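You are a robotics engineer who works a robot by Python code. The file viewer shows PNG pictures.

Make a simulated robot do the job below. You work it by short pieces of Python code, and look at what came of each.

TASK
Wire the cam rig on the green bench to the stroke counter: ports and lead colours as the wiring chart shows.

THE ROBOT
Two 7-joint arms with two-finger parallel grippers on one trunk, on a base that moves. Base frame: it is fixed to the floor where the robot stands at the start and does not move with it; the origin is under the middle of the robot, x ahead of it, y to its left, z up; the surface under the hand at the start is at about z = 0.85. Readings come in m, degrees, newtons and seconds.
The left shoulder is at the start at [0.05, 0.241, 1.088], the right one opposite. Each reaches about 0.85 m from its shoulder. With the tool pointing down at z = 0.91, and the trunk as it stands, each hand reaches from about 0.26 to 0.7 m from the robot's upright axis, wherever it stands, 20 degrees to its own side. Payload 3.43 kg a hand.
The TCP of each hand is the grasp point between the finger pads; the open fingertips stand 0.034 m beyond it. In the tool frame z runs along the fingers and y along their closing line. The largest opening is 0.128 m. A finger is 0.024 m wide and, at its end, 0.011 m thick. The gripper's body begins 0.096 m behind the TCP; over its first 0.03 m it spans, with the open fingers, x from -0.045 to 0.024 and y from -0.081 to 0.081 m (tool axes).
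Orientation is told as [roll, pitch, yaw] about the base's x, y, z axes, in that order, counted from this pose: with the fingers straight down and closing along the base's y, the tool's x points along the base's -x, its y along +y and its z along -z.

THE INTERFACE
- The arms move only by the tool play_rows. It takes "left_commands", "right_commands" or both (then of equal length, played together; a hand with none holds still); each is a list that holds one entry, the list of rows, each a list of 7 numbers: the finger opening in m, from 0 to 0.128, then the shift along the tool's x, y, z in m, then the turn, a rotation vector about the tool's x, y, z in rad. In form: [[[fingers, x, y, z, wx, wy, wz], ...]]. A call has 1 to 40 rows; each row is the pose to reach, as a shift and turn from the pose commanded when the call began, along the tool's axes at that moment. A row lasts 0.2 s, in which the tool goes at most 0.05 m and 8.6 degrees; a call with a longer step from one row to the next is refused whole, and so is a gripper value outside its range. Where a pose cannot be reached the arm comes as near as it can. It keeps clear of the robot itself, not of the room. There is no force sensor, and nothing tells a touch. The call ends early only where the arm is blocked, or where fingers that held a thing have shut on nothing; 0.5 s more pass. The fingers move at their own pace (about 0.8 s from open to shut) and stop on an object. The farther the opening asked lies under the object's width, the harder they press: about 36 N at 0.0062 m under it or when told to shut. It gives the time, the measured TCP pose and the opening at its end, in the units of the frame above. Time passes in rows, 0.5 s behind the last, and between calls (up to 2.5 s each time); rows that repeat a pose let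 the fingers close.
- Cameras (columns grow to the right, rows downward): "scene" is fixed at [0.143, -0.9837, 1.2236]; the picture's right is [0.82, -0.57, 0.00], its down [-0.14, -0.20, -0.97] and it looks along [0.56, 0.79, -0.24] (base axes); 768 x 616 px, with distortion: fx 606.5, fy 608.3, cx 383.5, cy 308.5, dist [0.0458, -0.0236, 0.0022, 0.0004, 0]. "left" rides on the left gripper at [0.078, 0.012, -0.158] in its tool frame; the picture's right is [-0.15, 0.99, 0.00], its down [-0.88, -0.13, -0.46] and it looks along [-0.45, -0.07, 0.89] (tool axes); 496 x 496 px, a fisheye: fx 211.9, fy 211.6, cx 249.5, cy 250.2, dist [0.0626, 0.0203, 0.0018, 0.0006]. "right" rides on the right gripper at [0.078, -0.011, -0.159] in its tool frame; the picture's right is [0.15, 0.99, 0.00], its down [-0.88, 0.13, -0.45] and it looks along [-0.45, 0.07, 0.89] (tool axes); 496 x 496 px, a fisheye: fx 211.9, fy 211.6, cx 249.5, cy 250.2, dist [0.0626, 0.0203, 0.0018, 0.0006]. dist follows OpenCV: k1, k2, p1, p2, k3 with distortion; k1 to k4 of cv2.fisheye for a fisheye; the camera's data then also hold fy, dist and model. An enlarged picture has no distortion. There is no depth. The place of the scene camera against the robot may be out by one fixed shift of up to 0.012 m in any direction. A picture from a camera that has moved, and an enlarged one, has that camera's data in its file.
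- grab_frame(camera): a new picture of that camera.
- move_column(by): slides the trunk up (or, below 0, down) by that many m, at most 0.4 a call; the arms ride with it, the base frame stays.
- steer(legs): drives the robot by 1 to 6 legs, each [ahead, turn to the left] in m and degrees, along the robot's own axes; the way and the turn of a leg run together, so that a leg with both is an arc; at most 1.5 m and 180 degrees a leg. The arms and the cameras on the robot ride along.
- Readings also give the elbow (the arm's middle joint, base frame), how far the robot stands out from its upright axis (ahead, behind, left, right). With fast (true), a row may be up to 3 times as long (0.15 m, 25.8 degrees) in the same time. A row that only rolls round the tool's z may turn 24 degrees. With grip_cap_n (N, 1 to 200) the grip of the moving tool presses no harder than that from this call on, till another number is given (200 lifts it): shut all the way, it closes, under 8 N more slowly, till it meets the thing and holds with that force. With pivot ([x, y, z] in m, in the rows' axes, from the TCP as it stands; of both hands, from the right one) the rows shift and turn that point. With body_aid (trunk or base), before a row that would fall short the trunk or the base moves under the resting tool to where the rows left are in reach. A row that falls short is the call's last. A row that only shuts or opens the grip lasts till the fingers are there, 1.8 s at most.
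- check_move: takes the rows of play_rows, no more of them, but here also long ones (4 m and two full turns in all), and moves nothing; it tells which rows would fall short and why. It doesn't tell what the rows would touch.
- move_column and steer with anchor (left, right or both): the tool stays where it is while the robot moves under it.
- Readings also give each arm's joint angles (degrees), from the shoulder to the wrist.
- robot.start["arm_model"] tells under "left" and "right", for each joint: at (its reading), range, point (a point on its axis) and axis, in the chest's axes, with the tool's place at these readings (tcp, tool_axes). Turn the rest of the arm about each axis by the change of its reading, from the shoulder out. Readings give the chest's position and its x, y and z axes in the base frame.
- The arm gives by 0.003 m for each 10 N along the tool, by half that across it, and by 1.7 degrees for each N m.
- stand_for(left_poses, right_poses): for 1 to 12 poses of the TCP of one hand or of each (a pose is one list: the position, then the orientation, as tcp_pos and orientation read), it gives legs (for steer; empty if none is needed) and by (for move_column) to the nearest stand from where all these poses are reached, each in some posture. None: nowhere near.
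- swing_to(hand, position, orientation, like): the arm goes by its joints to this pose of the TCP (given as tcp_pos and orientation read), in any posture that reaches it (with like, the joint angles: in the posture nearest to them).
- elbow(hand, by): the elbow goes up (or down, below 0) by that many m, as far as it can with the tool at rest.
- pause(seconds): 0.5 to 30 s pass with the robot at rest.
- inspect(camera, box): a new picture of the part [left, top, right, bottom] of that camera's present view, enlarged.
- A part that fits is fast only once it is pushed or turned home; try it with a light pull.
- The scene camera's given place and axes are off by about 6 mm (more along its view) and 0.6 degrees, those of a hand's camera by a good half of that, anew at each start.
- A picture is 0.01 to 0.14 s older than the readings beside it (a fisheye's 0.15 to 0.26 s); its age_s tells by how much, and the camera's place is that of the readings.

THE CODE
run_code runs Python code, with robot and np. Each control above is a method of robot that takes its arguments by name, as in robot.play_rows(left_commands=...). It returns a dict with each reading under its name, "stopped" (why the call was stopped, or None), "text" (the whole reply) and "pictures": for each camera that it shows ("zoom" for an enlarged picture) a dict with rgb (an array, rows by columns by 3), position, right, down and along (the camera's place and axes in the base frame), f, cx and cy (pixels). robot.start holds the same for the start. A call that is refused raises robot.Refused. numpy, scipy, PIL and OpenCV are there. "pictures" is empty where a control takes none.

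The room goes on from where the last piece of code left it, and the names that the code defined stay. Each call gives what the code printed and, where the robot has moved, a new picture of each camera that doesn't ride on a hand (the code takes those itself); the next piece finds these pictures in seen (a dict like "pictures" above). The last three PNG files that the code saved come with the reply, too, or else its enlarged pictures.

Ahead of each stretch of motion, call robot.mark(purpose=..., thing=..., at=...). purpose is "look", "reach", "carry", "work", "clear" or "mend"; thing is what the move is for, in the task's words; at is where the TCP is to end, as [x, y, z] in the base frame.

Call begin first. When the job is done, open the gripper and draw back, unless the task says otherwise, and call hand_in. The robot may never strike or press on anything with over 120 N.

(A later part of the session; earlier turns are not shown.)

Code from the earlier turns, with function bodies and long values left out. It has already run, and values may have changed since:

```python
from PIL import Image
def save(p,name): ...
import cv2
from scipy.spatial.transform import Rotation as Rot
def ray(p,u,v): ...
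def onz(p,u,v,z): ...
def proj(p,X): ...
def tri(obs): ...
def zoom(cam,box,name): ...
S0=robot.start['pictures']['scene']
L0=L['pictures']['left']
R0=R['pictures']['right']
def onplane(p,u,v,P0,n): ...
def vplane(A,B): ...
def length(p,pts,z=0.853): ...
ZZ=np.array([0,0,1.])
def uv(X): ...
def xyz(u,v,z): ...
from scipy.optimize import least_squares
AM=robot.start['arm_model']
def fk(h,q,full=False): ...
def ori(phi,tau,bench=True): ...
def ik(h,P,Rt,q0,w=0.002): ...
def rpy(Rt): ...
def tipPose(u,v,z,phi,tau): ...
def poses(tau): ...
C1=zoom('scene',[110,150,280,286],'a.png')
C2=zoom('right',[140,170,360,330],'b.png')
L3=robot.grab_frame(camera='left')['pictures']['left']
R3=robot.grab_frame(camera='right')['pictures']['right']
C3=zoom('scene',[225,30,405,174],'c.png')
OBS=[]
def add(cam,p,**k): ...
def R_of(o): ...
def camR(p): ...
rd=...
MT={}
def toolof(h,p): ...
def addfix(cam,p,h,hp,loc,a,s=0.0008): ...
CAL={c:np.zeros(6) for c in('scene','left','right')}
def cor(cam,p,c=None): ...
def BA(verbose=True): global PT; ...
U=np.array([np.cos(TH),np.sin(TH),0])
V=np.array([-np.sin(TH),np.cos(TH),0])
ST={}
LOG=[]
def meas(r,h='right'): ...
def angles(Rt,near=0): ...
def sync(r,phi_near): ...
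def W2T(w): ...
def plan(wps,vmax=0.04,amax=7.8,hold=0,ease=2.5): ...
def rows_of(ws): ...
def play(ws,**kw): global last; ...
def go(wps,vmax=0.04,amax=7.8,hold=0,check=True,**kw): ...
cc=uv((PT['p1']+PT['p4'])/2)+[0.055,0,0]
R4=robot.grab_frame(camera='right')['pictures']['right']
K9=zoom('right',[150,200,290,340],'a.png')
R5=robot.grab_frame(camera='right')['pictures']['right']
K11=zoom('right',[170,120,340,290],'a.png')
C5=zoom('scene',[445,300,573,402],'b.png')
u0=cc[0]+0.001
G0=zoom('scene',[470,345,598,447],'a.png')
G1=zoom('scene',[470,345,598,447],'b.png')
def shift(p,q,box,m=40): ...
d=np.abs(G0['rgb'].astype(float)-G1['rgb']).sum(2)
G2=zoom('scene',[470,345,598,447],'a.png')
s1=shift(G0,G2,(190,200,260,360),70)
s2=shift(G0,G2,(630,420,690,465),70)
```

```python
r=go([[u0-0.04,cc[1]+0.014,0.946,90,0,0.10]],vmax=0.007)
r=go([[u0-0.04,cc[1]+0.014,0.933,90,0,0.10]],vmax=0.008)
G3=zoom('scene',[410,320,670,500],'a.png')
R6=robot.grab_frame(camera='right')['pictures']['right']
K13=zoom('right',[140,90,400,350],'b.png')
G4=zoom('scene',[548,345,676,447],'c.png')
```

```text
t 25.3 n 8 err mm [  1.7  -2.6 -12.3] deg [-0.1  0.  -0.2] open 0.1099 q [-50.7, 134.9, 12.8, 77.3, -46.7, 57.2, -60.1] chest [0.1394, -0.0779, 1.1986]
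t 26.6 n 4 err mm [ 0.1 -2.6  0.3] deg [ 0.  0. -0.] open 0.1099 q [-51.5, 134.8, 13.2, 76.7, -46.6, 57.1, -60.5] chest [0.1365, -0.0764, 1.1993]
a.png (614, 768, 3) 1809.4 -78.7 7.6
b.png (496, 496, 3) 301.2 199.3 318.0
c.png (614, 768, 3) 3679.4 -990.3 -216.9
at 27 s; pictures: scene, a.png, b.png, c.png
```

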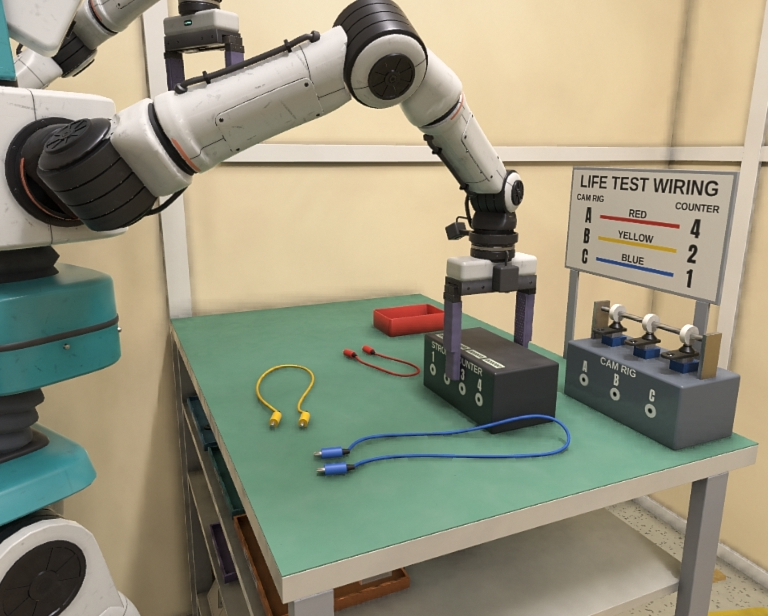

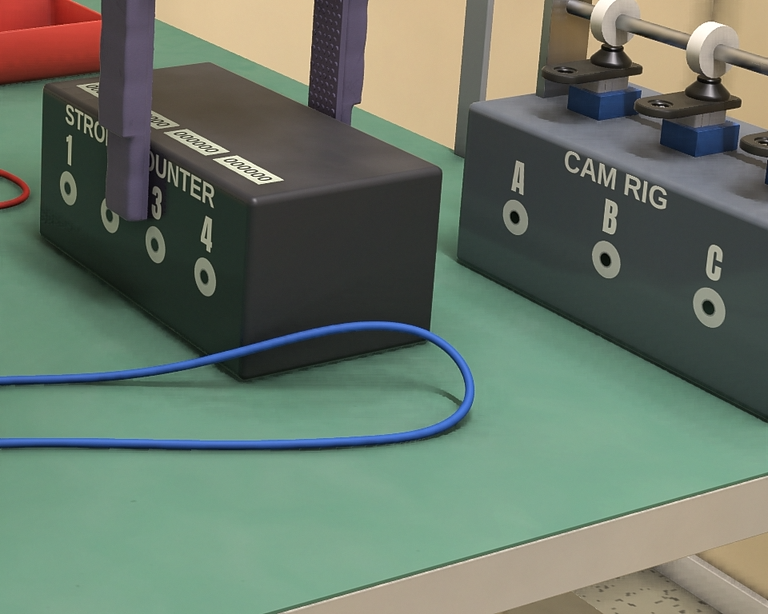

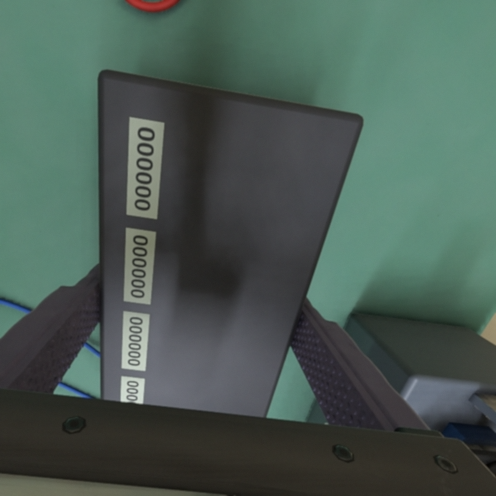

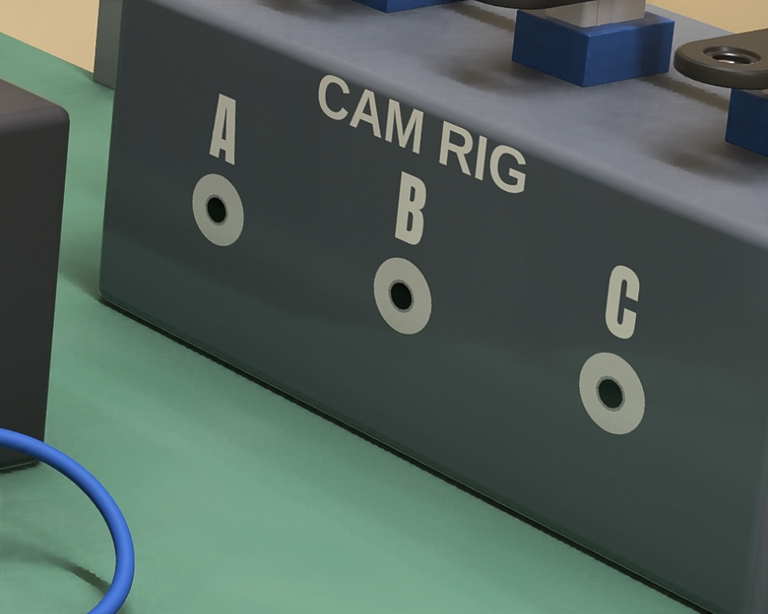

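```python
TAU=25; ZB=0.850; ZP=0.8565
def graspW(F,phi,back=0.0025,clear=0.0013,op=0.032):
    Rt=ori(phi,TAU); d=xyz(np.cos(np.radians(phi)),np.sin(np.radians(phi)),0)
    fc=xyz(F[0],F[1],0)-back*d; P=fc-Rt@[0.012,0,0.034]
    P[2]=ZB+clear-(Rt@[-0.012,0,0.034])[2]
    return np.r_[uv(P),phi,TAU,op]
def dvec(phi): return np.array([np.cos(np.radians(phi)),np.sin(np.radians(phi)),0])
def mk(purpose,thing,w): robot.mark(purpose=purpose,thing=thing,at=list(map(float,xyz(*w[:3]))))
D=lambda du=0,dv=0,dz=0,dphi=0,dtau=0,dop=0: np.array([du,dv,dz,dphi,dtau,dop],float)
w=ST['w'].copy(); w[5]=0.128
mk('clear','stroke counter',w+D(dz=0.06))
play(np.array([w]))
g=graspW(np.array([0.7483,0.0509,0])+0.036*dvec(93),93); print(g)
mk('reach','red lead, first plug',g)
r=go([w+D(dz=0.05),w+D(-0.005,0.015,0.075),[0.765,-0.04,1.0,92,18,0.06],g+D(dz=0.025)],vmax=0.035)
def top(p,c,z,half=0.05,res=0.0002,cam='right'):
    q=cor(cam,p); n=int(2*half/res); a=(np.arange(n)-(n-1)/2)*res
    uu,vv=np.meshgrid(c[0]-a,c[1]-a,indexing='ij')   # up = +u, left = +v
    X=uu[...,None]*U+vv[...,None]*V+z*ZZ
    m=proj(q,X.reshape(-1,3)).reshape(n,n,2).astype('float32')
    return cv2.remap(p['rgb'],m[...,0],m[...,1],cv2.INTER_LINEAR),uu,vv
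def look(X,size=84,name='a.png'):
    p=robot.grab_frame(camera='right')['pictures']['right']; c=proj(cor('right',p),xyz(*X))[0]
    b=[int(round(c[0]-size/2)),int(round(c[1]-size/2))]; z=robot.inspect(camera='right',box=b+[b[0]+size,b[1]+size])['pictures']['zoom']
    if name: save(z,name)
    return z
def slook(X,size=128,name='b.png'):
    c=proj(cor('scene',S0),xyz(*X))[0]; h=int(size*0.8)
    b=[int(round(c[0]-size/2)),int(round(c[1]-h/2))]; z=robot.inspect(camera='scene',box=b+[b[0]+size,b[1]+h])['pictures']['zoom']
    if name: save(z,name)
    return z
H=look([0.735,0.07,ZP],100); Sx=slook([0.74,0.07,0.87]); G5=slook([0.76,-0.22,0.9],name='c.png')
print(uv(toolof('right',H)[0])-ST['w'][:3])
```

```text
t 27.4 n 1 err mm [ 0.1  1.7 -0.4] deg [ 0.  0. -0.] open 0.1275 q [-51.6, 135.1, 13.3, 77.0, -46.5, 56.8, -60.2] chest [0.1367, -0.0762, 1.1992]
[ 0.7479  0.0591  0.8872 93.     25.      0.032 ]
t 30.4 n 13 err mm [-0.  -1.4  3.7] deg [-0.29 -0.11 -0.04] open 0.0333 q [-66.0, 147.3, 35.0, 81.9, -35.8, 36.8, -50.3] chest [0.1388, -0.076, 1.1963]
[-0.0019 -0.0023  0.0029]
at 30 s; pictures: scene, a.png, b.png, c.png
```

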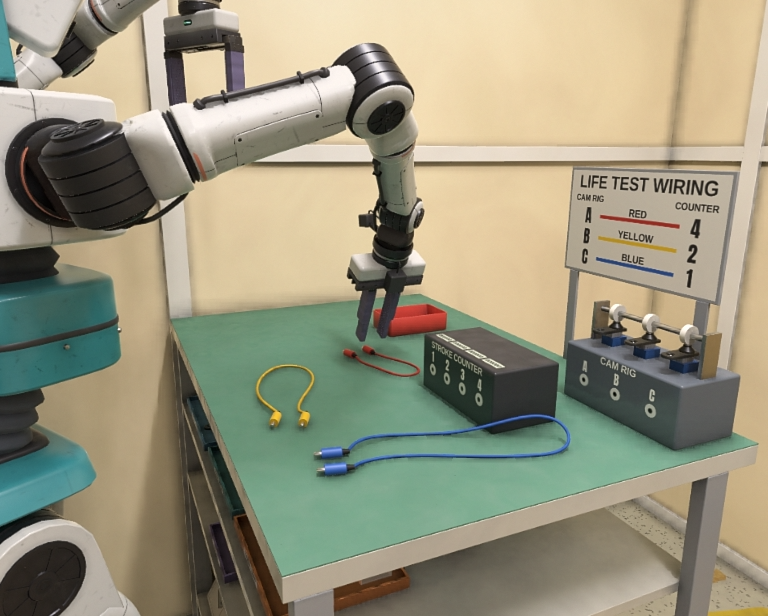

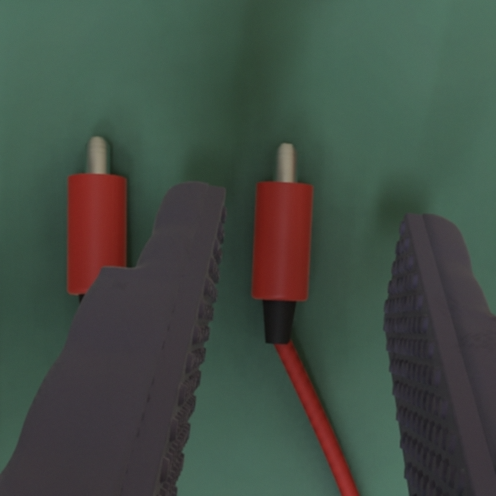

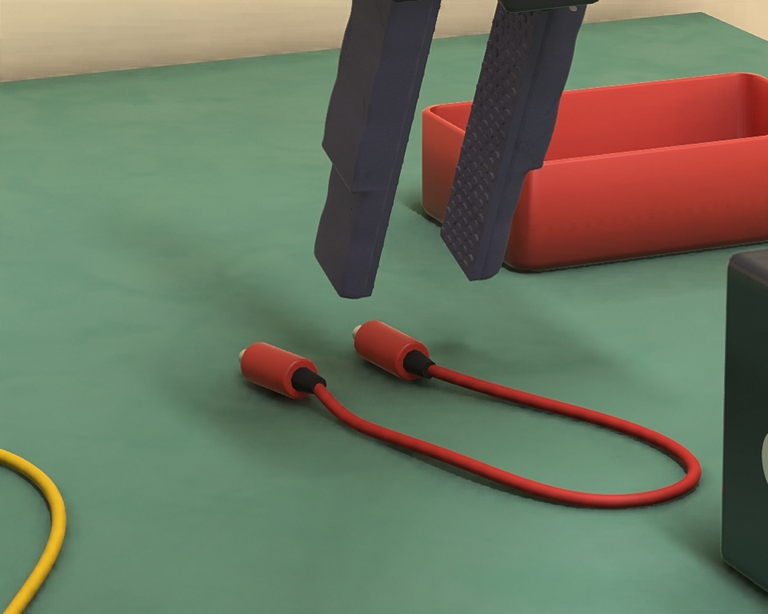

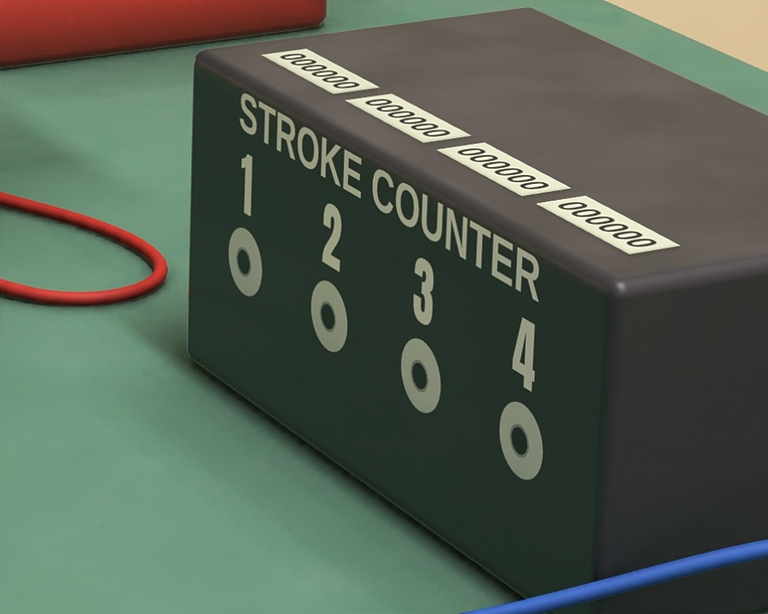

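```python
print(last['text'])
def selfmotion(q,sgn,n=40,step=5):
    P,Rt=fk('right',q); out=[]; q=np.array(q,float); prev=None
    def e(q):
        p,r=fk('right',q); return np.r_[p-P,0.3*Rot.from_matrix(r@Rt.T).as_rotvec()]
    for k in range(n):
        J=np.stack([(e(q+np.eye(7)[i]*0.01)-e(q))/0.01 for i in range(7)],1); nv=np.linalg.svd(J)[2][-1]
        if prev is None: nv*=sgn*np.sign(nv[1])
        elif nv@prev<0: nv=-nv
        prev=nv; q=q+nv*step
        for _ in range(3): q=q-np.linalg.pinv(J)@e(q)
        out.append((q.copy(),fk('right',q,True)[2][3]))
    return out
q=last['right_joint angles']; print(fk('right',q,True)[2][3])
for qq,el in selfmotion(q,-1,60)[::3]: print(qq.round(0),el.round(3))
k=cor('right',H)
for nm,a in [('r2 tip',(286,143)),('fl',(256,182)),('fr',(313,184)),('bl',(252,297)),('br',(308,300)),('tail',(277,343)),('r1 tip',(98,136)),('fl',(68,175)),('fr',(127,176)),('bl',(67,292))]: print(nm,uv(onz(k,*a,ZP)))
P,Rt=toolof('right',H); s=cor('scene',Sx)
for loc in ([.012,.0166,.034],[-.012,.0166,.034],[-.012,-.0166,.034],[-.012,-.0276,.034],[.012,-.0276,.034],[.012,-.0166,.034]):
    print(loc,proj(s,P+Rt@loc).round(0),proj(s,meas(last)[0]+Rt@loc).round(0),proj(k,P+Rt@loc).round(0))
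print(uv(tri([(k,277,343),(s,431,370)])[0]),tri([(k,277,343),(s,431,370)])[1])
```

```text
clock: 30.4
left_tcp_pos: [0.4917, 0.0388, 1.2835]
left_orientation: [0.0, 0.0, 20.0]
left_opening: 0.128
left_joint angles: [128.6, 4.8, -80.1, 70.3, 124.5, -112.6, 76.1]
left_elbow: [0.3252, 0.2554, 1.3947]
right_tcp_pos: [0.7469, -0.0691, 0.9159]
right_orientation: [0.1, 24.7, -96.7]
right_opening: 0.0333
right_joint angles: [-66.0, 147.3, 35.0, 81.9, -35.8, 36.8, -50.3]
right_elbow: [0.5577, -0.3466, 1.2928]
right hand out of reach, approached as far as the arm can: row 13 (row 13: joint 1, 2 at its end (1 is at the shoulder); short by 0.004 m and 0.0 degrees)
right joints allow a turn about the tool's z of: [220.0, -120.0]
trunk travel left (down, up): [-0.369, 0.032]
robot x, y, heading: [0.1386, -0.0784, 20.0]
stands out: [0.624, 0.28, 0.312, 0.472]
chest position: [0.1388, -0.076, 1.1963]
chest axes: [[0.9392, 0.3434, 0.0001], [-0.3434, 0.9392, 0.0], [-0.0001, 0.0, 1.0]]
[ 0.3007 -0.399   0.0937]
[-67. 146.  37.  82. -39.  38. -48.] [ 0.299 -0.404  0.088]
[-71. 143.  45.  82. -49.  41. -43.] [ 0.295 -0.418  0.07 ]
[-76. 139.  54.  82. -58.  45. -38.] [ 0.291 -0.431  0.049]
[-81. 137.  64.  82. -66.  50. -35.] [ 0.287 -0.44   0.027]
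[-88. 135.  74.  82. -73.  54. -33.] [ 0.283 -0.447  0.004]
[-94. 134.  84.  82. -79.  59. -31.] [ 0.279 -0.45  -0.02 ]
[-101.  134.   95.   82.  -85.   64.  -31.] [ 0.276 -0.45  -0.044]
[-108.  135.  106.   82.  -91.   69.  -30.] [ 0.273 -0.447 -0.068]
[-115.  137.  117.   82.  -97.   75.  -31.] [ 0.27  -0.44  -0.093]
[-121.  140.  127.   82. -103.   80.  -32.] [ 0.268 -0.429 -0.118]
[-127.  144.  137.   82. -109.   86.  -33.] [ 0.266 -0.414 -0.142]
[-131.  148.  147.   82. -116.   92.  -36.] [ 0.264 -0.394 -0.165]
[-134.  154.  156.   82. -124.   97.  -39.] [ 0.264 -0.37  -0.185]
[-137.  160.  165.   82. -132.  102.  -43.] [ 0.265 -0.342 -0.201]
[-138.  166.  173.   82. -141.  107.  -48.] [ 0.266 -0.312 -0.211]
[-139.  173.  180.   82. -150.  111.  -54.] [ 0.269 -0.281 -0.217]
[-138.  179.  188.   82. -159.  113.  -60.] [ 0.272 -0.251 -0.217]
[-137.  185.  195.   82. -169.  115.  -66.] [ 0.275 -0.221 -0.213]
[-135.  190.  202.   82. -178.  116.  -73.] [ 0.28  -0.194 -0.204]
[-133.  195.  209.   82. -188.  115.  -80.] [ 0.284 -0.168 -0.191]
r2 tip [0.7377 0.0959 0.8565]
fl [0.7327 0.086  0.8565]
fr [0.7454 0.088  0.8565]
bl [0.7364 0.0604 0.8565]
br [0.749  0.062  0.8565]
tail [0.7438 0.0511 0.8565]
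r1 tip [0.6963 0.0895 0.8565]
fl [0.6912 0.0798 0.8565]
fr [0.7041 0.082  0.8565]
bl [0.6954 0.054  0.8565]
[0.012, 0.0166, 0.034] [[427. 233.]] [[432. 230.]] [[398. 207.]]
[-0.012, 0.0166, 0.034] [[458. 281.]] [[462. 277.]] [[377. 317.]]
[-0.012, -0.0166, 0.034] [[364. 295.]] [[369. 291.]] [[216. 296.]]
[-0.012, -0.0276, 0.034] [[333. 300.]] [[337. 296.]] [[162. 289.]]
[0.012, -0.0276, 0.034] [[303. 251.]] [[307. 247.]] [[172. 176.]]
[0.012, -0.0166, 0.034] [[334. 247.]] [[339. 243.]] [[229. 184.]]
[0.7458 0.0502 0.8549] [0.0021, 0.0021]
at 30 s; pictures: none, as the robot has not moved
```

```python
H=look([0.735,0.07,ZP],84,None); Sx2=slook([0.74,0.07,0.87],name=None)
print(uv(toolof('right',H)[0])-ST['w'][:3], shift(Sx,Sx2,(300,200,400,305)))
Rb=np.array(last['chest axes']).T; rg=np.array(AM['right']['range'])
TG={'r2':graspW([.741,.087],98),'r1':graspW([.71,.03],98),'p4':graspW([.759,-.283],0)+D(dz=.032),'p1':graspW([.759,-.15],0)+D(dz=.032),'A':graspW([.949,-.283],0)+D(dz=.032),'C':graspW([.949,-.407],0)+D(dz=.032),'y1':graspW([.496,-.168],-113),'y2':graspW([.533,-.185],-113),'b1':graspW([.518,-.32],167),'b2':graspW([.527,-.28],167)}
def ikm(P,Rt,q0):
    def f(q):
        p,r=fk('right',q); m=np.minimum(q-rg[:,0],rg[:,1]-q)
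        return np.r_[(p-P)*10,Rot.from_matrix(r@Rt.T).as_rotvec(),0.0005*np.maximum(0,20-m),1e-5*(q-q0)]
    q=least_squares(f,q0,max_nfev=100).x; return q,np.minimum(q-rg[:,0],rg[:,1]-q).min()
for hz in (1.198,1.14,1.10):
    print(hz)
    for n,w in TG.items():
        P,Rt=W2T(w); q0=np.array([-50,130,25,80,-45,60,40-w[3]])
        q,m=ikm(Rb.T@(P-[0.1367,-0.076,hz]),Rb.T@Rt,q0); print(' ',n,q.round(0),round(m,1))
```

```text
[-0.0019 -0.0023  0.0029] (-0.0, -0.0, 1.0)
1.198
  r2 [-71. 148.  36.  78. -33.  37. -59.] -4.9
  r1 [-63. 140.  29.  93. -37.  32. -58.] 2.6
  p4 [ -10.  118.  -23.  122. -114.   38.   80.] 22.0
  p1 [ -46.  125.   21.  120. -114.   52.   97.] 20.0
  A [-55. 129.  10.  72. -61.  32.  32.] 11.1
  C [-51. 120.   0.  62. -42.  32.   3.] 15.1
  y1 [-48. 175.  12. 125. -42.  38. 189.] -28.4
  y2 [-50. 162.  14. 121. -55.  48. 193.] -20.6
  b1 [ -19.  126.  -34.  115.  -41.   50. -151.] 20.8
  b2 [ -24.  124.  -23.  115.  -44.   52. -142.] 23.1
1.14
  r2 [-65. 146.  39.  81. -37.  43. -54.] 1.2
  r1 [-57. 136.  32.  95. -42.  40. -52.] 9.5
  p4 [ -2. 127. -25. 123. -98.  37.  70.] 20.0
  p1 [ -36.  123.   22.  122. -104.   58.   89.] 22.3
  A [-46. 127.  12.  73. -65.  41.  32.] 19.7
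  C [-41. 112.  13.  64. -66.  47.  12.] 24.6
  y1 [-39. 166.  17. 128. -44.  51. 191.] -19.4
  y2 [-40. 157.  17. 124. -51.  58. 190.] -17.8
  b1 [  -2.  127.  -38.  117.  -44.   62. -147.] 20.0
  b2 [   0.  117.  -28.  118.  -53.   69. -132.] 26.4
1.1
  r2 [-61. 144.  42.  81. -39.  49. -51.] 3.0
  r1 [-53. 134.  36.  95. -45.  46. -48.] 12.9
  p4 [  6. 127. -24. 123. -90.  44.  62.] 20.0
  p1 [-26. 127.  18. 121. -95.  57.  84.] 20.0
  A [-42. 126.  14.  73. -66.  47.  31.] 20.8
  C [-35. 113.  12.  64. -66.  52.  12.] 30.8
  y1 [-32. 163.  19. 129. -41.  58. 189.] -17.0
  y2 [-34. 155.  18. 124. -48.  64. 187.] -14.9
  b1 [   9.  127.  -39.  118.  -45.   72. -144.] 20.0
  b2 [  -0.  127.  -28.  118.  -43.   69. -138.] 20.1
at 30 s; pictures: 093_zoom.png, 094_zoom.png
```

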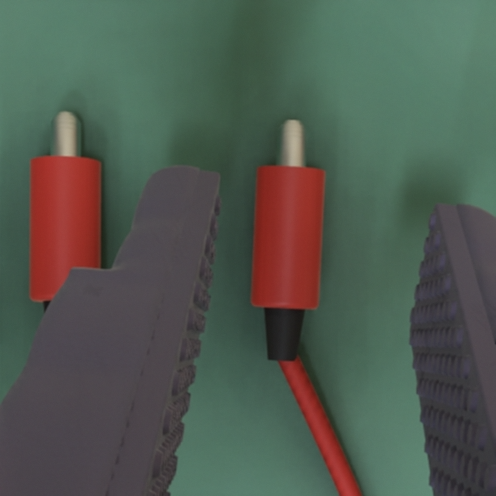

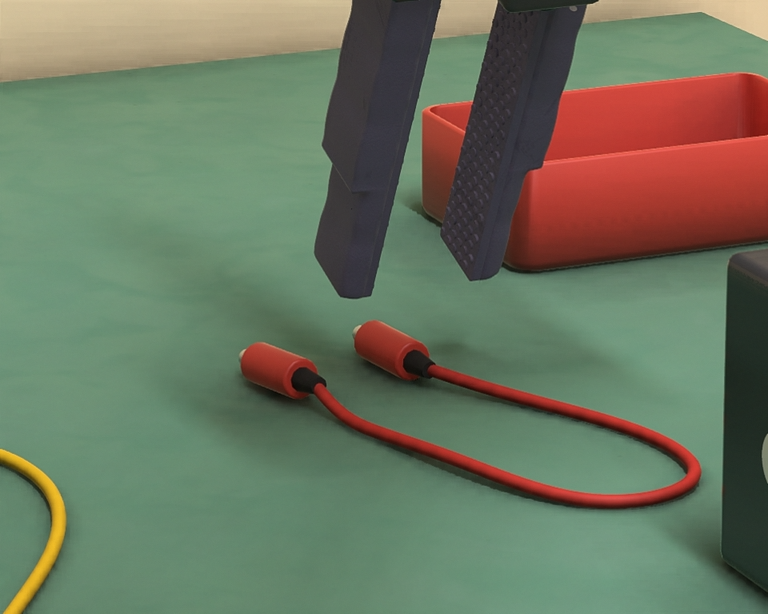

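```python
for hz in (1.198,1.11):
    print(hz)
    for n,w in TG.items():
        P,Rt=W2T(w); q0=np.array([80,50,-90,80,-95,80,40-(w[3] if w[3]>-90 else w[3]+300)])
        q,m=ikm(Rb.T@(P-[0.1367,-0.076,hz]),Rb.T@Rt,q0); print(' ',n,q.round(0),round(m,1),fk('right',q,True)[2][3].round(2))
print(robot.check_move(right_commands=[rows_of([TG['r2']])])['text'])
```

```text
1.198
  r2 [ 74.  44. -82.  78. -85.  64. -39.] 50.9 [ 0.28 -0.44 -0.06]
  r1 [ 73.  56. -84.  93. -85.  61. -36.] 51.4 [ 0.23 -0.49 -0.05]
  p4 [  79.   97.  -93.  122. -119.   65.   63.] 22.0 [ 0.03 -0.55  0.  ]
  p1 [  77.   73.  -89.  120. -124.   78.   82.] 23.7 [ 0.16 -0.53 -0.02]
  A [  80.   70.  -89.   72. -106.   61.   37.] 54.2 [ 0.17 -0.53 -0.02]
  C [ 78.  78. -88.  62. -95.  56.  16.] 58.7 [ 0.13 -0.54 -0.02]
  y1 [  87.   52. -107.  126.  -88.   95. -143.] 18.5 [ 0.26 -0.47 -0.02]
  y2 [  90.   56. -110.  121.  -88.   95. -151.] 20.0 [ 0.24 -0.49 -0.01]
  b1 [  75.  102.  -97.  115.  -75.   85. -129.] 29.4 [ 0.   -0.55  0.01]
  b2 [  75.   96.  -95.  115.  -75.   84. -122.] 28.9 [ 0.04 -0.55  0.  ]
1.11
  r2 [ 82.  45. -80.  81. -82.  73. -35.] 42.0 [ 0.28 -0.45 -0.03]
  r1 [ 82.  58. -81.  95. -81.  71. -33.] 43.5 [ 0.23 -0.49 -0.02]
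  p4 [  87.   98.  -83.  123. -108.   79.   56.] 20.7 [ 0.03 -0.55  0.  ]
  p1 [  88.   74.  -83.  122. -112.   89.   77.] 22.5 [ 0.16 -0.53 -0.  ]
  A [  89.   71.  -85.   73. -105.   73.   34.] 41.7 [ 0.17 -0.53  0.  ]
  C [ 88.  79. -83.  64. -99.  70.  15.] 44.7 [ 0.13 -0.54  0.  ]
  y1 [ 111.   51. -116.  129.  -70.   95. -144.] 15.2 [ 0.25 -0.47  0.07]
  y2 [ 116.   54. -122.  124.  -72.   95. -153.] 18.7 [ 0.23 -0.48  0.08]
  b1 [  62.  107.  -70.  118.  -66.   95. -127.] 19.9 [-0.01 -0.54  0.04]
  b2 [  59.  101.  -65.  118.  -66.   95. -119.] 19.9 [ 0.02 -0.55  0.03]
right hand would fall short: row 1 (row 1: joint 1, 2 at its end (1 is at the shoulder); short by 0.023 m and 5.0 degrees; another posture of the arm reaches the last pose; with body_aid the robot looks for a place from which the rows are in reach)
at 30 s; pictures: scene
```

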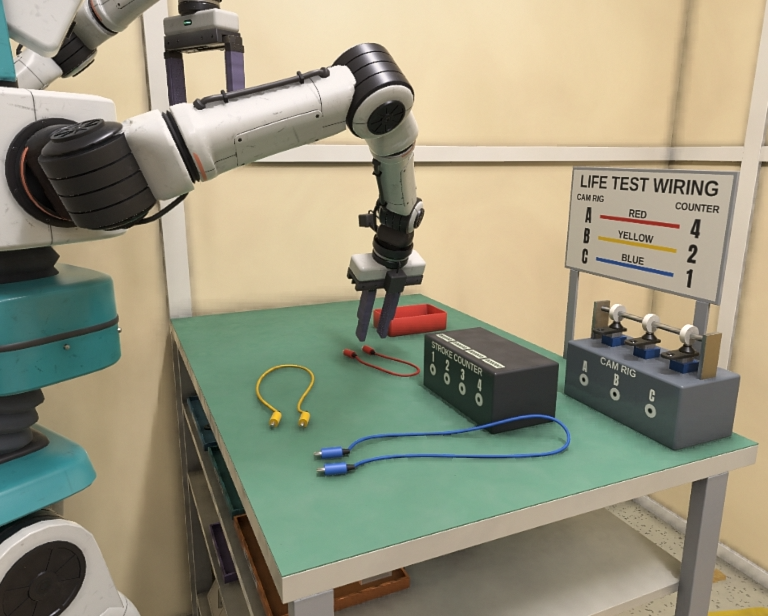

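```python
r=robot.move_column(by=-0.088,anchor='right'); last=r; print(r['text'])
print(uv(meas(r)[0])-ST['w'][:3])
H2=look([0.735,0.07,ZP],84); Sx2=slook([0.74,0.07,0.87])
print(uv(toolof('right',H2)[0])-ST['w'][:3], shift(Sx,Sx2,(300,200,400,305)))
print(robot.check_move(right_commands=[rows_of([TG['r2']])])['text'])
```

```text
clock: 32.3
left_tcp_pos: [0.492, 0.0389, 1.195]
left_orientation: [0.0, 0.0, 20.0]
left_opening: 0.128
left_joint angles: [128.7, 4.7, -80.1, 70.1, 124.5, -112.7, 76.0]
left_elbow: [0.3273, 0.258, 1.3078]
right_tcp_pos: [0.7478, -0.0695, 0.9152]
right_orientation: [0.1, 24.7, -96.7]
right_opening: 0.0333
right_joint angles: [-55.6, 145.8, 36.5, 83.2, -35.6, 46.5, -46.7]
right_elbow: [0.5358, -0.3645, 1.246]
trunk travel left (down, up): [-0.281, 0.12]
robot x, y, heading: [0.1386, -0.0784, 20.0]
stands out: [0.624, 0.28, 0.312, 0.479]
chest position: [0.1375, -0.0767, 1.1091]
chest axes: [[0.9392, 0.3435, 0.0], [-0.3435, 0.9392, 0.0], [0.0, 0.0, 1.0]]
[ 0.001  -0.0017  0.003 ]
[ 0.0019 -0.0029  0.0056] (2.21, -1.49, 0.99)
every row is in reach
at 32 s; pictures: scene, a.png, b.png
```

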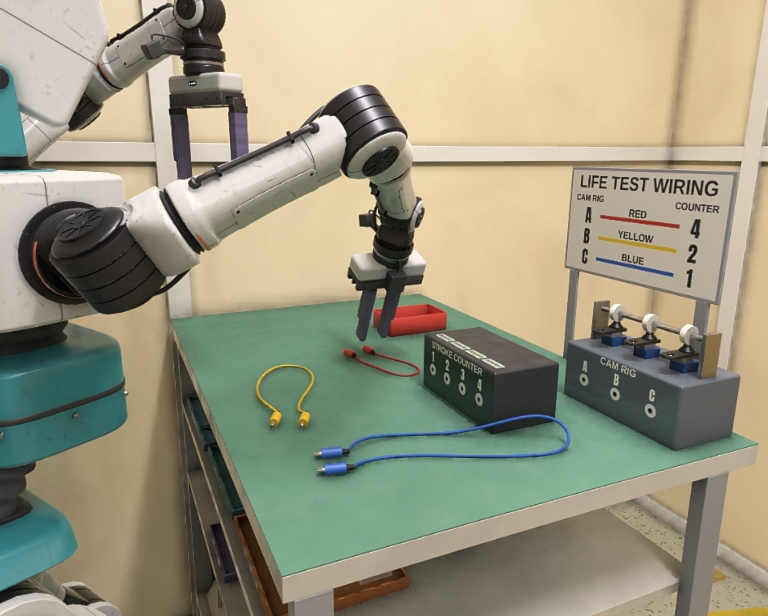

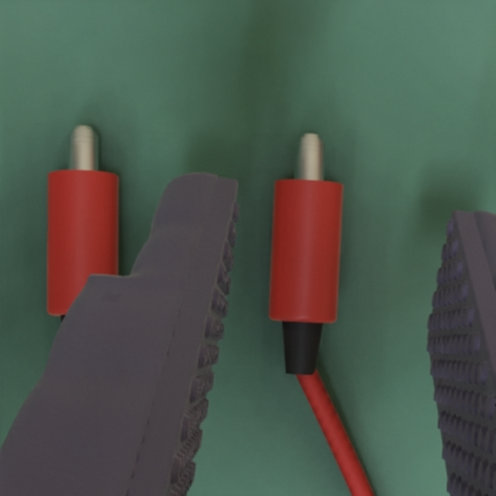

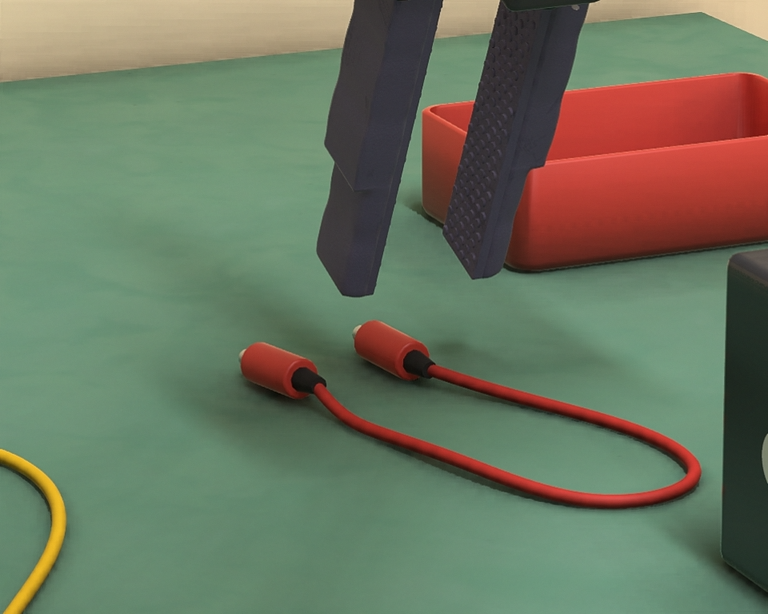

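```python
from scipy.sparse import lil_matrix
REST=[]  # hand, pic, reading P, reading R
for h in rd:
    for p,P,o in rd[h]: REST.append((h,p,np.array(P),R_of(o)))
REST+= [('right',R4,np.array([0.5997,-0.2847,1.2836]),R_of([0,0,20.1])),('right',R5,LOG[0][1],LOG[0][2]),('right',R6,LOG[6][1],LOG[6][2]),('right',H,LOG[-1][1],LOG[-1][2]),('right',H2,*meas(last))]
def rid(h,p): return int(np.argmin([np.linalg.norm(p['position']-r[1]['position'])+(r[0]!=h) for r in REST]))
FO=[]  # cam,pic,rest id,(sx,sy),opening,u,v
def addf(cam,p,h,hp,op,**k):
    for n,a in k.items(): FO.append((cam,p,rid(h,hp),(1 if n[0]=='p' else -1,1 if n[1]=='p' else -1),op,*a))
for p,h,hp,a,b in [(C1,'right',R0,(358,352),(454,349)),(C1,'left',L0,(83,247),(155,245)),(C3,'right',R3,(350,403),(450,405)),(C3,'left',L3,(72,437),(141,437)),(C5,'right',R5,(594,151),(653,174))]: addf('scene',p,h,hp,.128,pp=a,mp=b)
addf('right',C2,'right',R0,.128,pm=(107,170),mm=(108,216),pp=(388,209),mp=(376,253))
addf('right',K11,'right',R5,.128,pm=(56,287),mm=(57,346),pp=(410,336),mp=(391,388))
addf('right',H2,'right',H2,.0333,pm=(238,179),pp=(455,210))
addf('scene',Sx2,'right',H2,.0333,pp=(442,236),mp=(472,281),mm=(374,296))
addf('scene',Sx,'right',H,.0333,pp=(439.8,237.5),mp=(469.8,282.5),mm=(371.8,297.5))
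add('right',H2,r2t=(300,374),r2p=(311,134),r1p=(85,125)); add('right',H,r2t=(281,360),r2p=(293,120),r1p=(67,111))
add('scene',Sx,r2t=(431,370),r1t=(319,386))
add('scene',G5,m1a=(261,56),m3a=(437,150),m2b=(471,135),m2a=(346,100),m4a=(536,204)); add('right',K13,m1a=(129,117),m3a=(123,312),m2b=(151,305),m2a=(125,228),m4a=(121,376))
add('scene',G4,A=(217,210),B=(402,296),C=(611,393)); add('right',K11,A=(388,401))
FG=np.array([0.0013,0.012,0.034])
def floc(s,op,fg=None):
    fg=FG if fg is None else fg; return np.array([s[0]*fg[1],s[1]*(op/2+fg[0]),fg[2]])
def BA2(show=()):
    global PT,FG,RP
    names=sorted({o[2] for o in OBS if sum(x[2]==o[2] for x in OBS)>1}); ob=[o for o in OBS if o[2] in names]
    X0=np.array([PT[n] if n in PT else tri([(o[1],o[3],o[4]) for o in ob if o[2]==n])[0] for n in names]); cams=['scene','left','right']; nr=len(REST)
    pr=np.r_[[.007]*3,[.008]*3,[.003]*3,[.005]*3,[.003]*3,[.005]*3]
    T0=[toolof(r[0],r[1]) for r in REST]; P0=np.array([t[0] for t in T0]); R0s=np.array([t[1] for t in T0])
    dread=np.array([np.r_[r[2]-t[0],Rot.from_matrix(r[3]@t[1].T).as_rotvec()] for r,t in zip(REST,T0)])
    hi=np.array([cams.index(r[0]) for r in REST]); mt=np.array([MT[r[0]][0] for r in REST]); mR=np.array([MT[r[0]][1] for r in REST])
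    al=ob+FO; ci=np.array([nr if o[0]=='scene' else rid(o[0],o[1]) for o in al]); xy=np.array([[(o[-2]-o[1]['cx'])/o[1]['f'],(o[-1]-o[1]['cy'])/o[1]['f']] for o in al]); ff=np.array([o[1]['f'] for o in al])
    pi=np.array([names.index(o[2]) for o in ob]); fi=np.array([o[2] for o in FO])
    base=np.array([0.0008 if (isinstance(o[2],str) and o[2][0] in 'byr') else 0.0004 if not isinstance(o[2],str) else 0.0001 for o in al])
    def f(x,ret=False):
        cs=x[:18].reshape(3,6);Rs=Rot.from_rotvec(cs[:,3:]).as_matrix();fg=x[18:21];dr=x[21:21+6*nr].reshape(-1,6);X=x[21+6*nr:].reshape(-1,3)
        P=P0+dr[:,:3];Rt=Rot.from_rotvec(dr[:,3:]).as_matrix()@R0s
        if ret: return list(zip(P,Rt))
        Rn=Rt@mR; Cp=P+np.einsum('nij,nj->ni',Rt,mt)+np.einsum('nij,nj->ni',Rn,cs[hi,:3]); Cr=Rn@Rs[hi]
        Cp=np.vstack([Cp,S0['position']+camR(S0)@cs[0,:3]]); Cr=np.concatenate([Cr,(camR(S0)@Rs[0])[None]])
        Y=np.vstack([X[pi],P[fi]+np.einsum('nij,nj->ni',Rt[fi],np.array([floc(o[3],o[4],fg) for o in FO]))])
        c=np.einsum('nji,nj->ni',Cr[ci],Y-Cp[ci]); sg=np.hypot(base,0.8*c[:,2]/ff)
        e=(c[:,:2]-c[:,2:]*xy)/sg[:,None]
        return np.r_[e.ravel(),x[:18]/pr,(fg-[.001,.012,.034])/[.001,.0005,.0005],(dr/np.r_[[.0012]*3,[.002]*3]).ravel(),((dr-dread)/np.r_[[.0009]*3,[.0012]*3]).ravel()]
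    s=least_squares(f,np.r_[CAL['scene'],CAL['left'],CAL['right'],FG,np.zeros(6*nr),X0.ravel()],loss='soft_l1',f_scale=1.5,x_scale=0.001,max_nfev=60)
    for i,c in enumerate(cams): CAL[c]=s.x[6*i:6*i+6]; print(c,CAL[c][:3]*1000,np.degrees(CAL[c][3:]))
    FG=s.x[18:21]; RP=f(s.x,True); PT=dict(zip(names,s.x[21+6*nr:].reshape(-1,3)))
    e=s.fun[:2*len(al)].reshape(-1,2); print('FG',FG,'rms',np.sqrt((e**2).mean()),'bad',[(o[0],o[2],x.round(1)) for o,x in zip(al,e) if np.abs(x).max()>2.5])
    for n in names:
        if not show or n in show: print(n,uv(PT[n]))
BA2()
for r_,t in zip(REST,RP): print(r_[0],uv(t[0]),(uv(t[0]-r_[2])*1000).round(1))
print(ST)
```

```text
scene [-0.8571 -1.6325  0.1789] [-0.3974 -0.6066 -0.4694]
left [ 0.5492  0.9261 -4.5276] [-0.161   0.0689  0.3923]
right [ 1.3003 -0.8395  7.4475] [-0.0371 -0.4056  0.0417]
FG [0.001  0.0118 0.0339] rms 1.3177499631025256 bad [('right', 'l1a', array([ 11.9, -15.8]))]
A [ 0.9471 -0.2809  0.8909]
B [ 0.9477 -0.3421  0.8907]
C [ 0.9491 -0.4032  0.8904]
b1p [ 0.508  -0.3176  0.8576]
b1t [ 0.5517 -0.3281  0.8575]
b2p [ 0.5172 -0.278   0.8574]
b2t [ 0.5611 -0.2885  0.8577]
l1a [ 0.8121 -0.1428  0.9407]
l2b [ 0.8255 -0.2251  0.9413]
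l3a [ 0.8117 -0.2311  0.9412]
l4b [ 0.8255 -0.3131  0.9414]
l4f [ 0.8112 -0.3136  0.9415]
m1a [ 0.7726 -0.1314  0.9407]
m2a [ 0.7727 -0.1752  0.9412]
m2b [ 0.7868 -0.2125  0.9411]
m3a [ 0.7727 -0.219   0.941 ]
m4a [ 0.773  -0.2622  0.9408]
p1 [ 0.7975 -0.1621  0.8911]
p2 [ 0.7976 -0.2059  0.8909]
p3 [ 0.7973 -0.25    0.891 ]
p4 [ 0.7975 -0.294   0.8912]
r1p [0.698 0.089 0.855]
r1t [0.706  0.0441 0.8585]
r2p [0.7398 0.0953 0.8569]
r2t [0.7462 0.0506 0.8563]
y1p [ 0.4917 -0.1773  0.8573]
y1t [ 0.5093 -0.1372  0.8571]
y2p [ 0.5285 -0.1947  0.8575]
y2t [ 0.5463 -0.155   0.8589]
right [ 0.4179 -0.2878  1.1732] [0.3 0.1 0. ]
right [ 0.4191 -0.2878  1.2807] [0.3 0.3 0. ]
right [ 0.4112 -0.4866  1.2822] [ 0.1 -0.4 -0.1]
right [ 0.5126 -0.4048  1.2836] [-0.   0.7  1. ]
left [0.3693 0.0503 1.1743] [-0.2  0.9 -0.2]
left [0.3703 0.0498 1.2829] [-0.4  0.3  0.4]
left [ 0.5052 -0.1592  1.2839] [-0.8 -0.4 -0.2]
left [ 0.52   -0.064   1.2842] [ 0.6 -0.4 -0.5]
right [ 0.6382 -0.1794  1.283 ] [-0.9  0.1 -0.6]
right [ 0.8523 -0.229   0.9977] [ 0.2 -0.6 -0. ]
right [ 0.8137 -0.2188  0.9331] [ 0.4 -0.2 -0.2]
right [0.7478 0.0567 0.9156] [-0.  -1.1 -0.3]
right [0.7486 0.0573 0.9159] [-0.2 -0.2  0.7]
{'w': array([ 0.7479,  0.0591,  0.9122, 93.    , 25.    ,  0.032 ])}
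at 32 s; pictures: none, as the robot has not moved
```

```python
OBS=[o for o in OBS if not(o[2]=='l1a' and o[1] is K9)]; add('right',K9,l1a=(264,153))
BA2(show=('A','B','C','p1','p4','l1a','m1a','l3a','m3a','b1t','y1t','r2t'))
def hcam(p,P,Rt):
    q=dict(p); q['position']=P+Rt@MT['right'][0]; q['right'],q['down'],q['along']=(Rt@MT['right'][1]).T; return cor('right',q)
ST['w']=np.r_[uv(RP[-1][0]),93,24.7,0.032]
def cmask(rgb,col):
    a=cv2.GaussianBlur(rgb,(0,0),0.8).astype(float); R_,G_,B_=a[...,0],a[...,1],a[...,2]
    if col=='red': return (R_>1.25*G_)&(R_>1.3*B_)&(R_>45)
    if col=='blue': return (B_>1.15*G_)&(B_>1.55*R_)&(B_>45)
    return (R_>0.95*G_)&(G_>1.55*B_)&(R_>60)
def findplug(q,col,c,phi,z,name='c.png',half=0.035,res=0.00015):
    n=int(2*half/res); a=(np.arange(n)-(n-1)/2)*res; d=dvec(phi); l=dvec(phi+90)
    Wd=np.array([c[0],c[1],z])-a[:,None,None]*d-a[None,:,None]*l
    X=Wd[...,:1]*U+Wd[...,1:2]*V+Wd[...,2:]*ZZ
    m=proj(q,X.reshape(-1,3)).reshape(n,n,2).astype('float32'); im=cv2.remap(q['rgb'],m[...,0],m[...,1],cv2.INTER_LINEAR)
    k0=cmask(im,col).astype('uint8'); k0=cv2.morphologyEx(k0,cv2.MORPH_CLOSE,np.ones((9,9),'uint8'))
    k=cv2.morphologyEx(k0,cv2.MORPH_OPEN,cv2.getStructuringElement(cv2.MORPH_ELLIPSE,(39,39)))
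    nn,lab,st,ce=cv2.connectedComponentsWithStats(k); i=1+np.argmin(np.linalg.norm(ce[1:]-n/2,axis=1)+1e3*(st[1:,4]<5000))
    Q=Wd[lab==i][:,:2]; m0=Q.mean(0); e=np.linalg.svd(Q-m0,full_matrices=False)[2][0]; e*=np.sign(e@d[:2])
    s=(Q-m0)@e; t=(Q-m0)@[-e[1],e[0]]; F=m0+e*np.percentile(s,99.8); ph=np.degrees(np.arctan2(e[1],e[0])); ph+=360*round((phi-ph)/360)
    print('plug F',F,'phi',round(ph,1),'len',round(np.ptp(s),4),'wid',round(np.ptp(t),4))
    if name:
        cs,_=cv2.findContours((lab==i).astype('uint8'),cv2.RETR_EXTERNAL,cv2.CHAIN_APPROX_NONE); cv2.drawContours(im,cs,-1,(255,255,255),1); Image.fromarray(im).save(name)
    return F,ph
ZB=0.8508; ZP=ZB+0.0065
F,ph=findplug(hcam(H2,*W2T(ST['w'])),'red',[0.742,0.073],97,ZP)
g=graspW(F,ph,back=0.003); print(g)
r=go([g+D(dz=0.012),g],vmax=0.012,hold=1)
print([l for l in r['text'].split('\n') if 'reach' in l])
H3=look([*(F-0.013*dvec(ph)[:2]),ZP]); S3=slook([0.74,0.07,0.87])
findplug(hcam(H3,*W2T(ST['w'])),'red',[0.742,0.073],97,ZP)
```

```text
scene [-0.6832 -2.0711  0.398 ] [-0.4226 -0.6199 -0.4889]
left [ 0.6576  0.9251 -4.5589] [-0.1706  0.0658  0.3765]
right [ 1.2389 -0.8827  7.4202] [-0.0514 -0.3948  0.0672]
FG [0.001  0.0118 0.0339] rms 0.6189411210017867 bad []
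A [ 0.947  -0.2809  0.8911]
B [ 0.9476 -0.3421  0.8909]
C [ 0.949  -0.4032  0.8907]
b1t [ 0.5518 -0.3281  0.8576]
l1a [ 0.8118 -0.1427  0.9407]
l3a [ 0.8116 -0.2311  0.9413]
m1a [ 0.7725 -0.1313  0.9408]
m3a [ 0.7727 -0.2189  0.9411]
p1 [ 0.7976 -0.162   0.8911]
p4 [ 0.7975 -0.294   0.8913]
r2t [0.7463 0.0506 0.8563]
y1t [ 0.5094 -0.1371  0.8574]
plug F [0.7411 0.0869] phi 98.0 len 0.0273 wid 0.0131
[ 0.7451  0.0589  0.888  98.0404 25.      0.032 ]
t 33.8 n 6 err mm [-1.9  0.4 -1. ] deg [ 0.19  0.12 -0.2 ] open 0.0333 q [-60.7, 145.4, 38.5, 81.4, -35.6, 46.1, -53.1] chest [0.1375, -0.0767, 1.1092]
[]
plug F [0.741 0.086] phi 97.8 len 0.0272 wid 0.0131
at 34 s; pictures: scene, a.png, b.png, c.png
```

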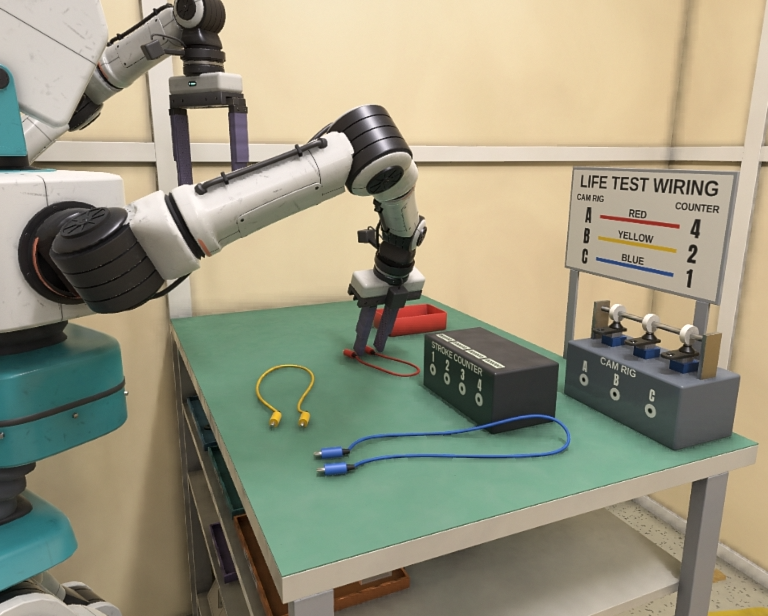

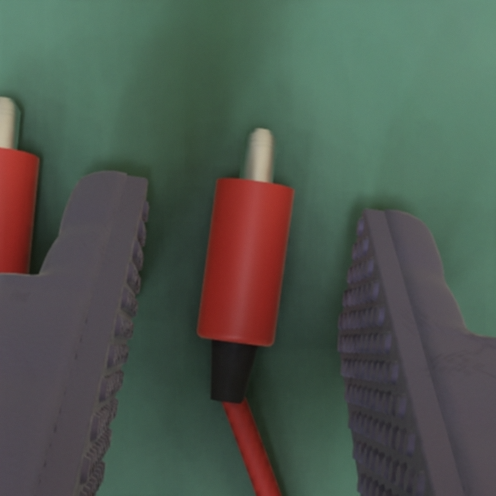

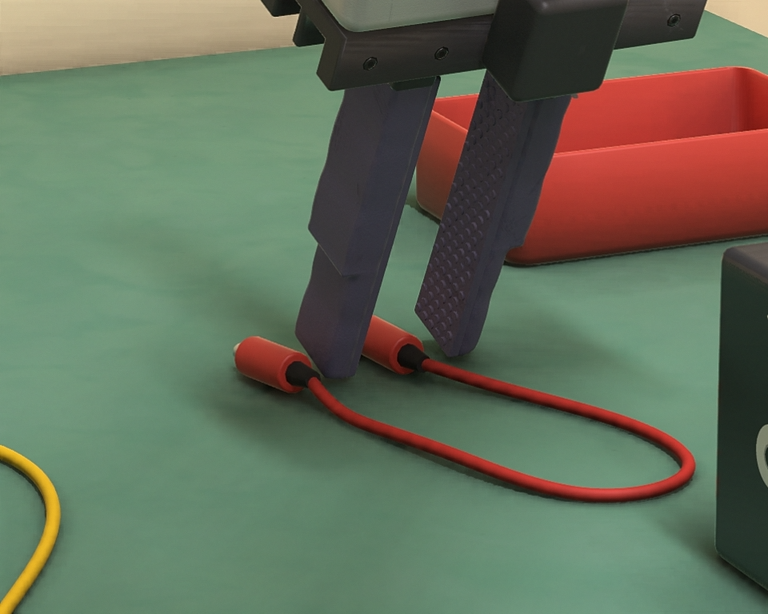

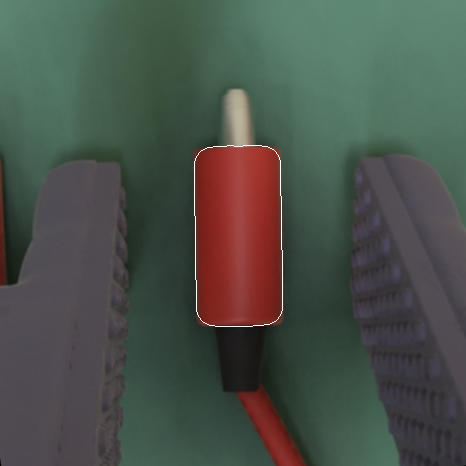

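```python
w=ST['w'].copy(); w[5]=0.0
r=play(np.array([w]))
H4=look([*(F-0.013*dvec(ph)[:2]),ZP],name=None)
Fg,phg=findplug(hcam(H4,*W2T(ST['w'])),'red',F-0.013*dvec(ph)[:2],ph,ZP,name=None)
P,Rt=W2T(ST['w']); FT=Rt.T@(xyz(*Fg,ZP)-P); print('F in tool',FT)
PORT={str(i):uv(PT['p%d'%i])+[-0.039,0.012,0] for i in (1,2,3,4)}; PORT.update({n:uv(PT[n]) for n in 'ABC'})
def portW(n,gap,phi=0,tau=None):
    tau=TAU if tau is None else tau
    return np.r_[PORT[n]-gap*dvec(phi)-uv(ori(phi,tau)@FT),phi,tau,0.0]
assert 0.008<r['right_opening']<0.016
t=portW('4',0.016); mk('carry','red lead, first plug to counter port 4',portW('4',0))
r=go([w+D(-0.003,-0.005,0.03),[0.715,-0.08,0.96,65,25,0],[0.697,-0.24,0.94,12,25,0],t+D(-0.012,0,0.002),t],vmax=0.03,hold=1)
H5=look(PORT['4']-[0.02,0,0]); S5=slook(PORT['4']-[0.015,0,0])
findplug(hcam(H5,*W2T(ST['w'])),'red',PORT['4'][:2]-[0.029,0],0,PORT['4'][2])
```

```text
t 34.5 n 1 err mm [-1.9  0.4 -1. ] deg [ 0.28  0.13 -0.2 ] open 0.0115 q [-60.7, 145.4, 38.5, 81.4, -35.6, 46.1, -53.1] chest [0.1375, -0.0767, 1.1091]
plug F [0.741  0.0861] phi 99.8 len 0.0273 wid 0.0131
F in tool [ 0.0119 -0.0002  0.0394]
t 38.6 n 18 err mm [-1.9  0.2 -1.9] deg [ 0.18 -0.   -0.12] open 0.0116 q [5.6, 131.1, -27.8, 127.6, -92.5, 38.0, 66.7] chest [0.1386, -0.0759, 1.1113]
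plug F [ 0.7424 -0.2819] phi 2.3 len 0.0274 wid 0.0125
at 39 s; pictures: scene, a.png, b.png, c.png
```

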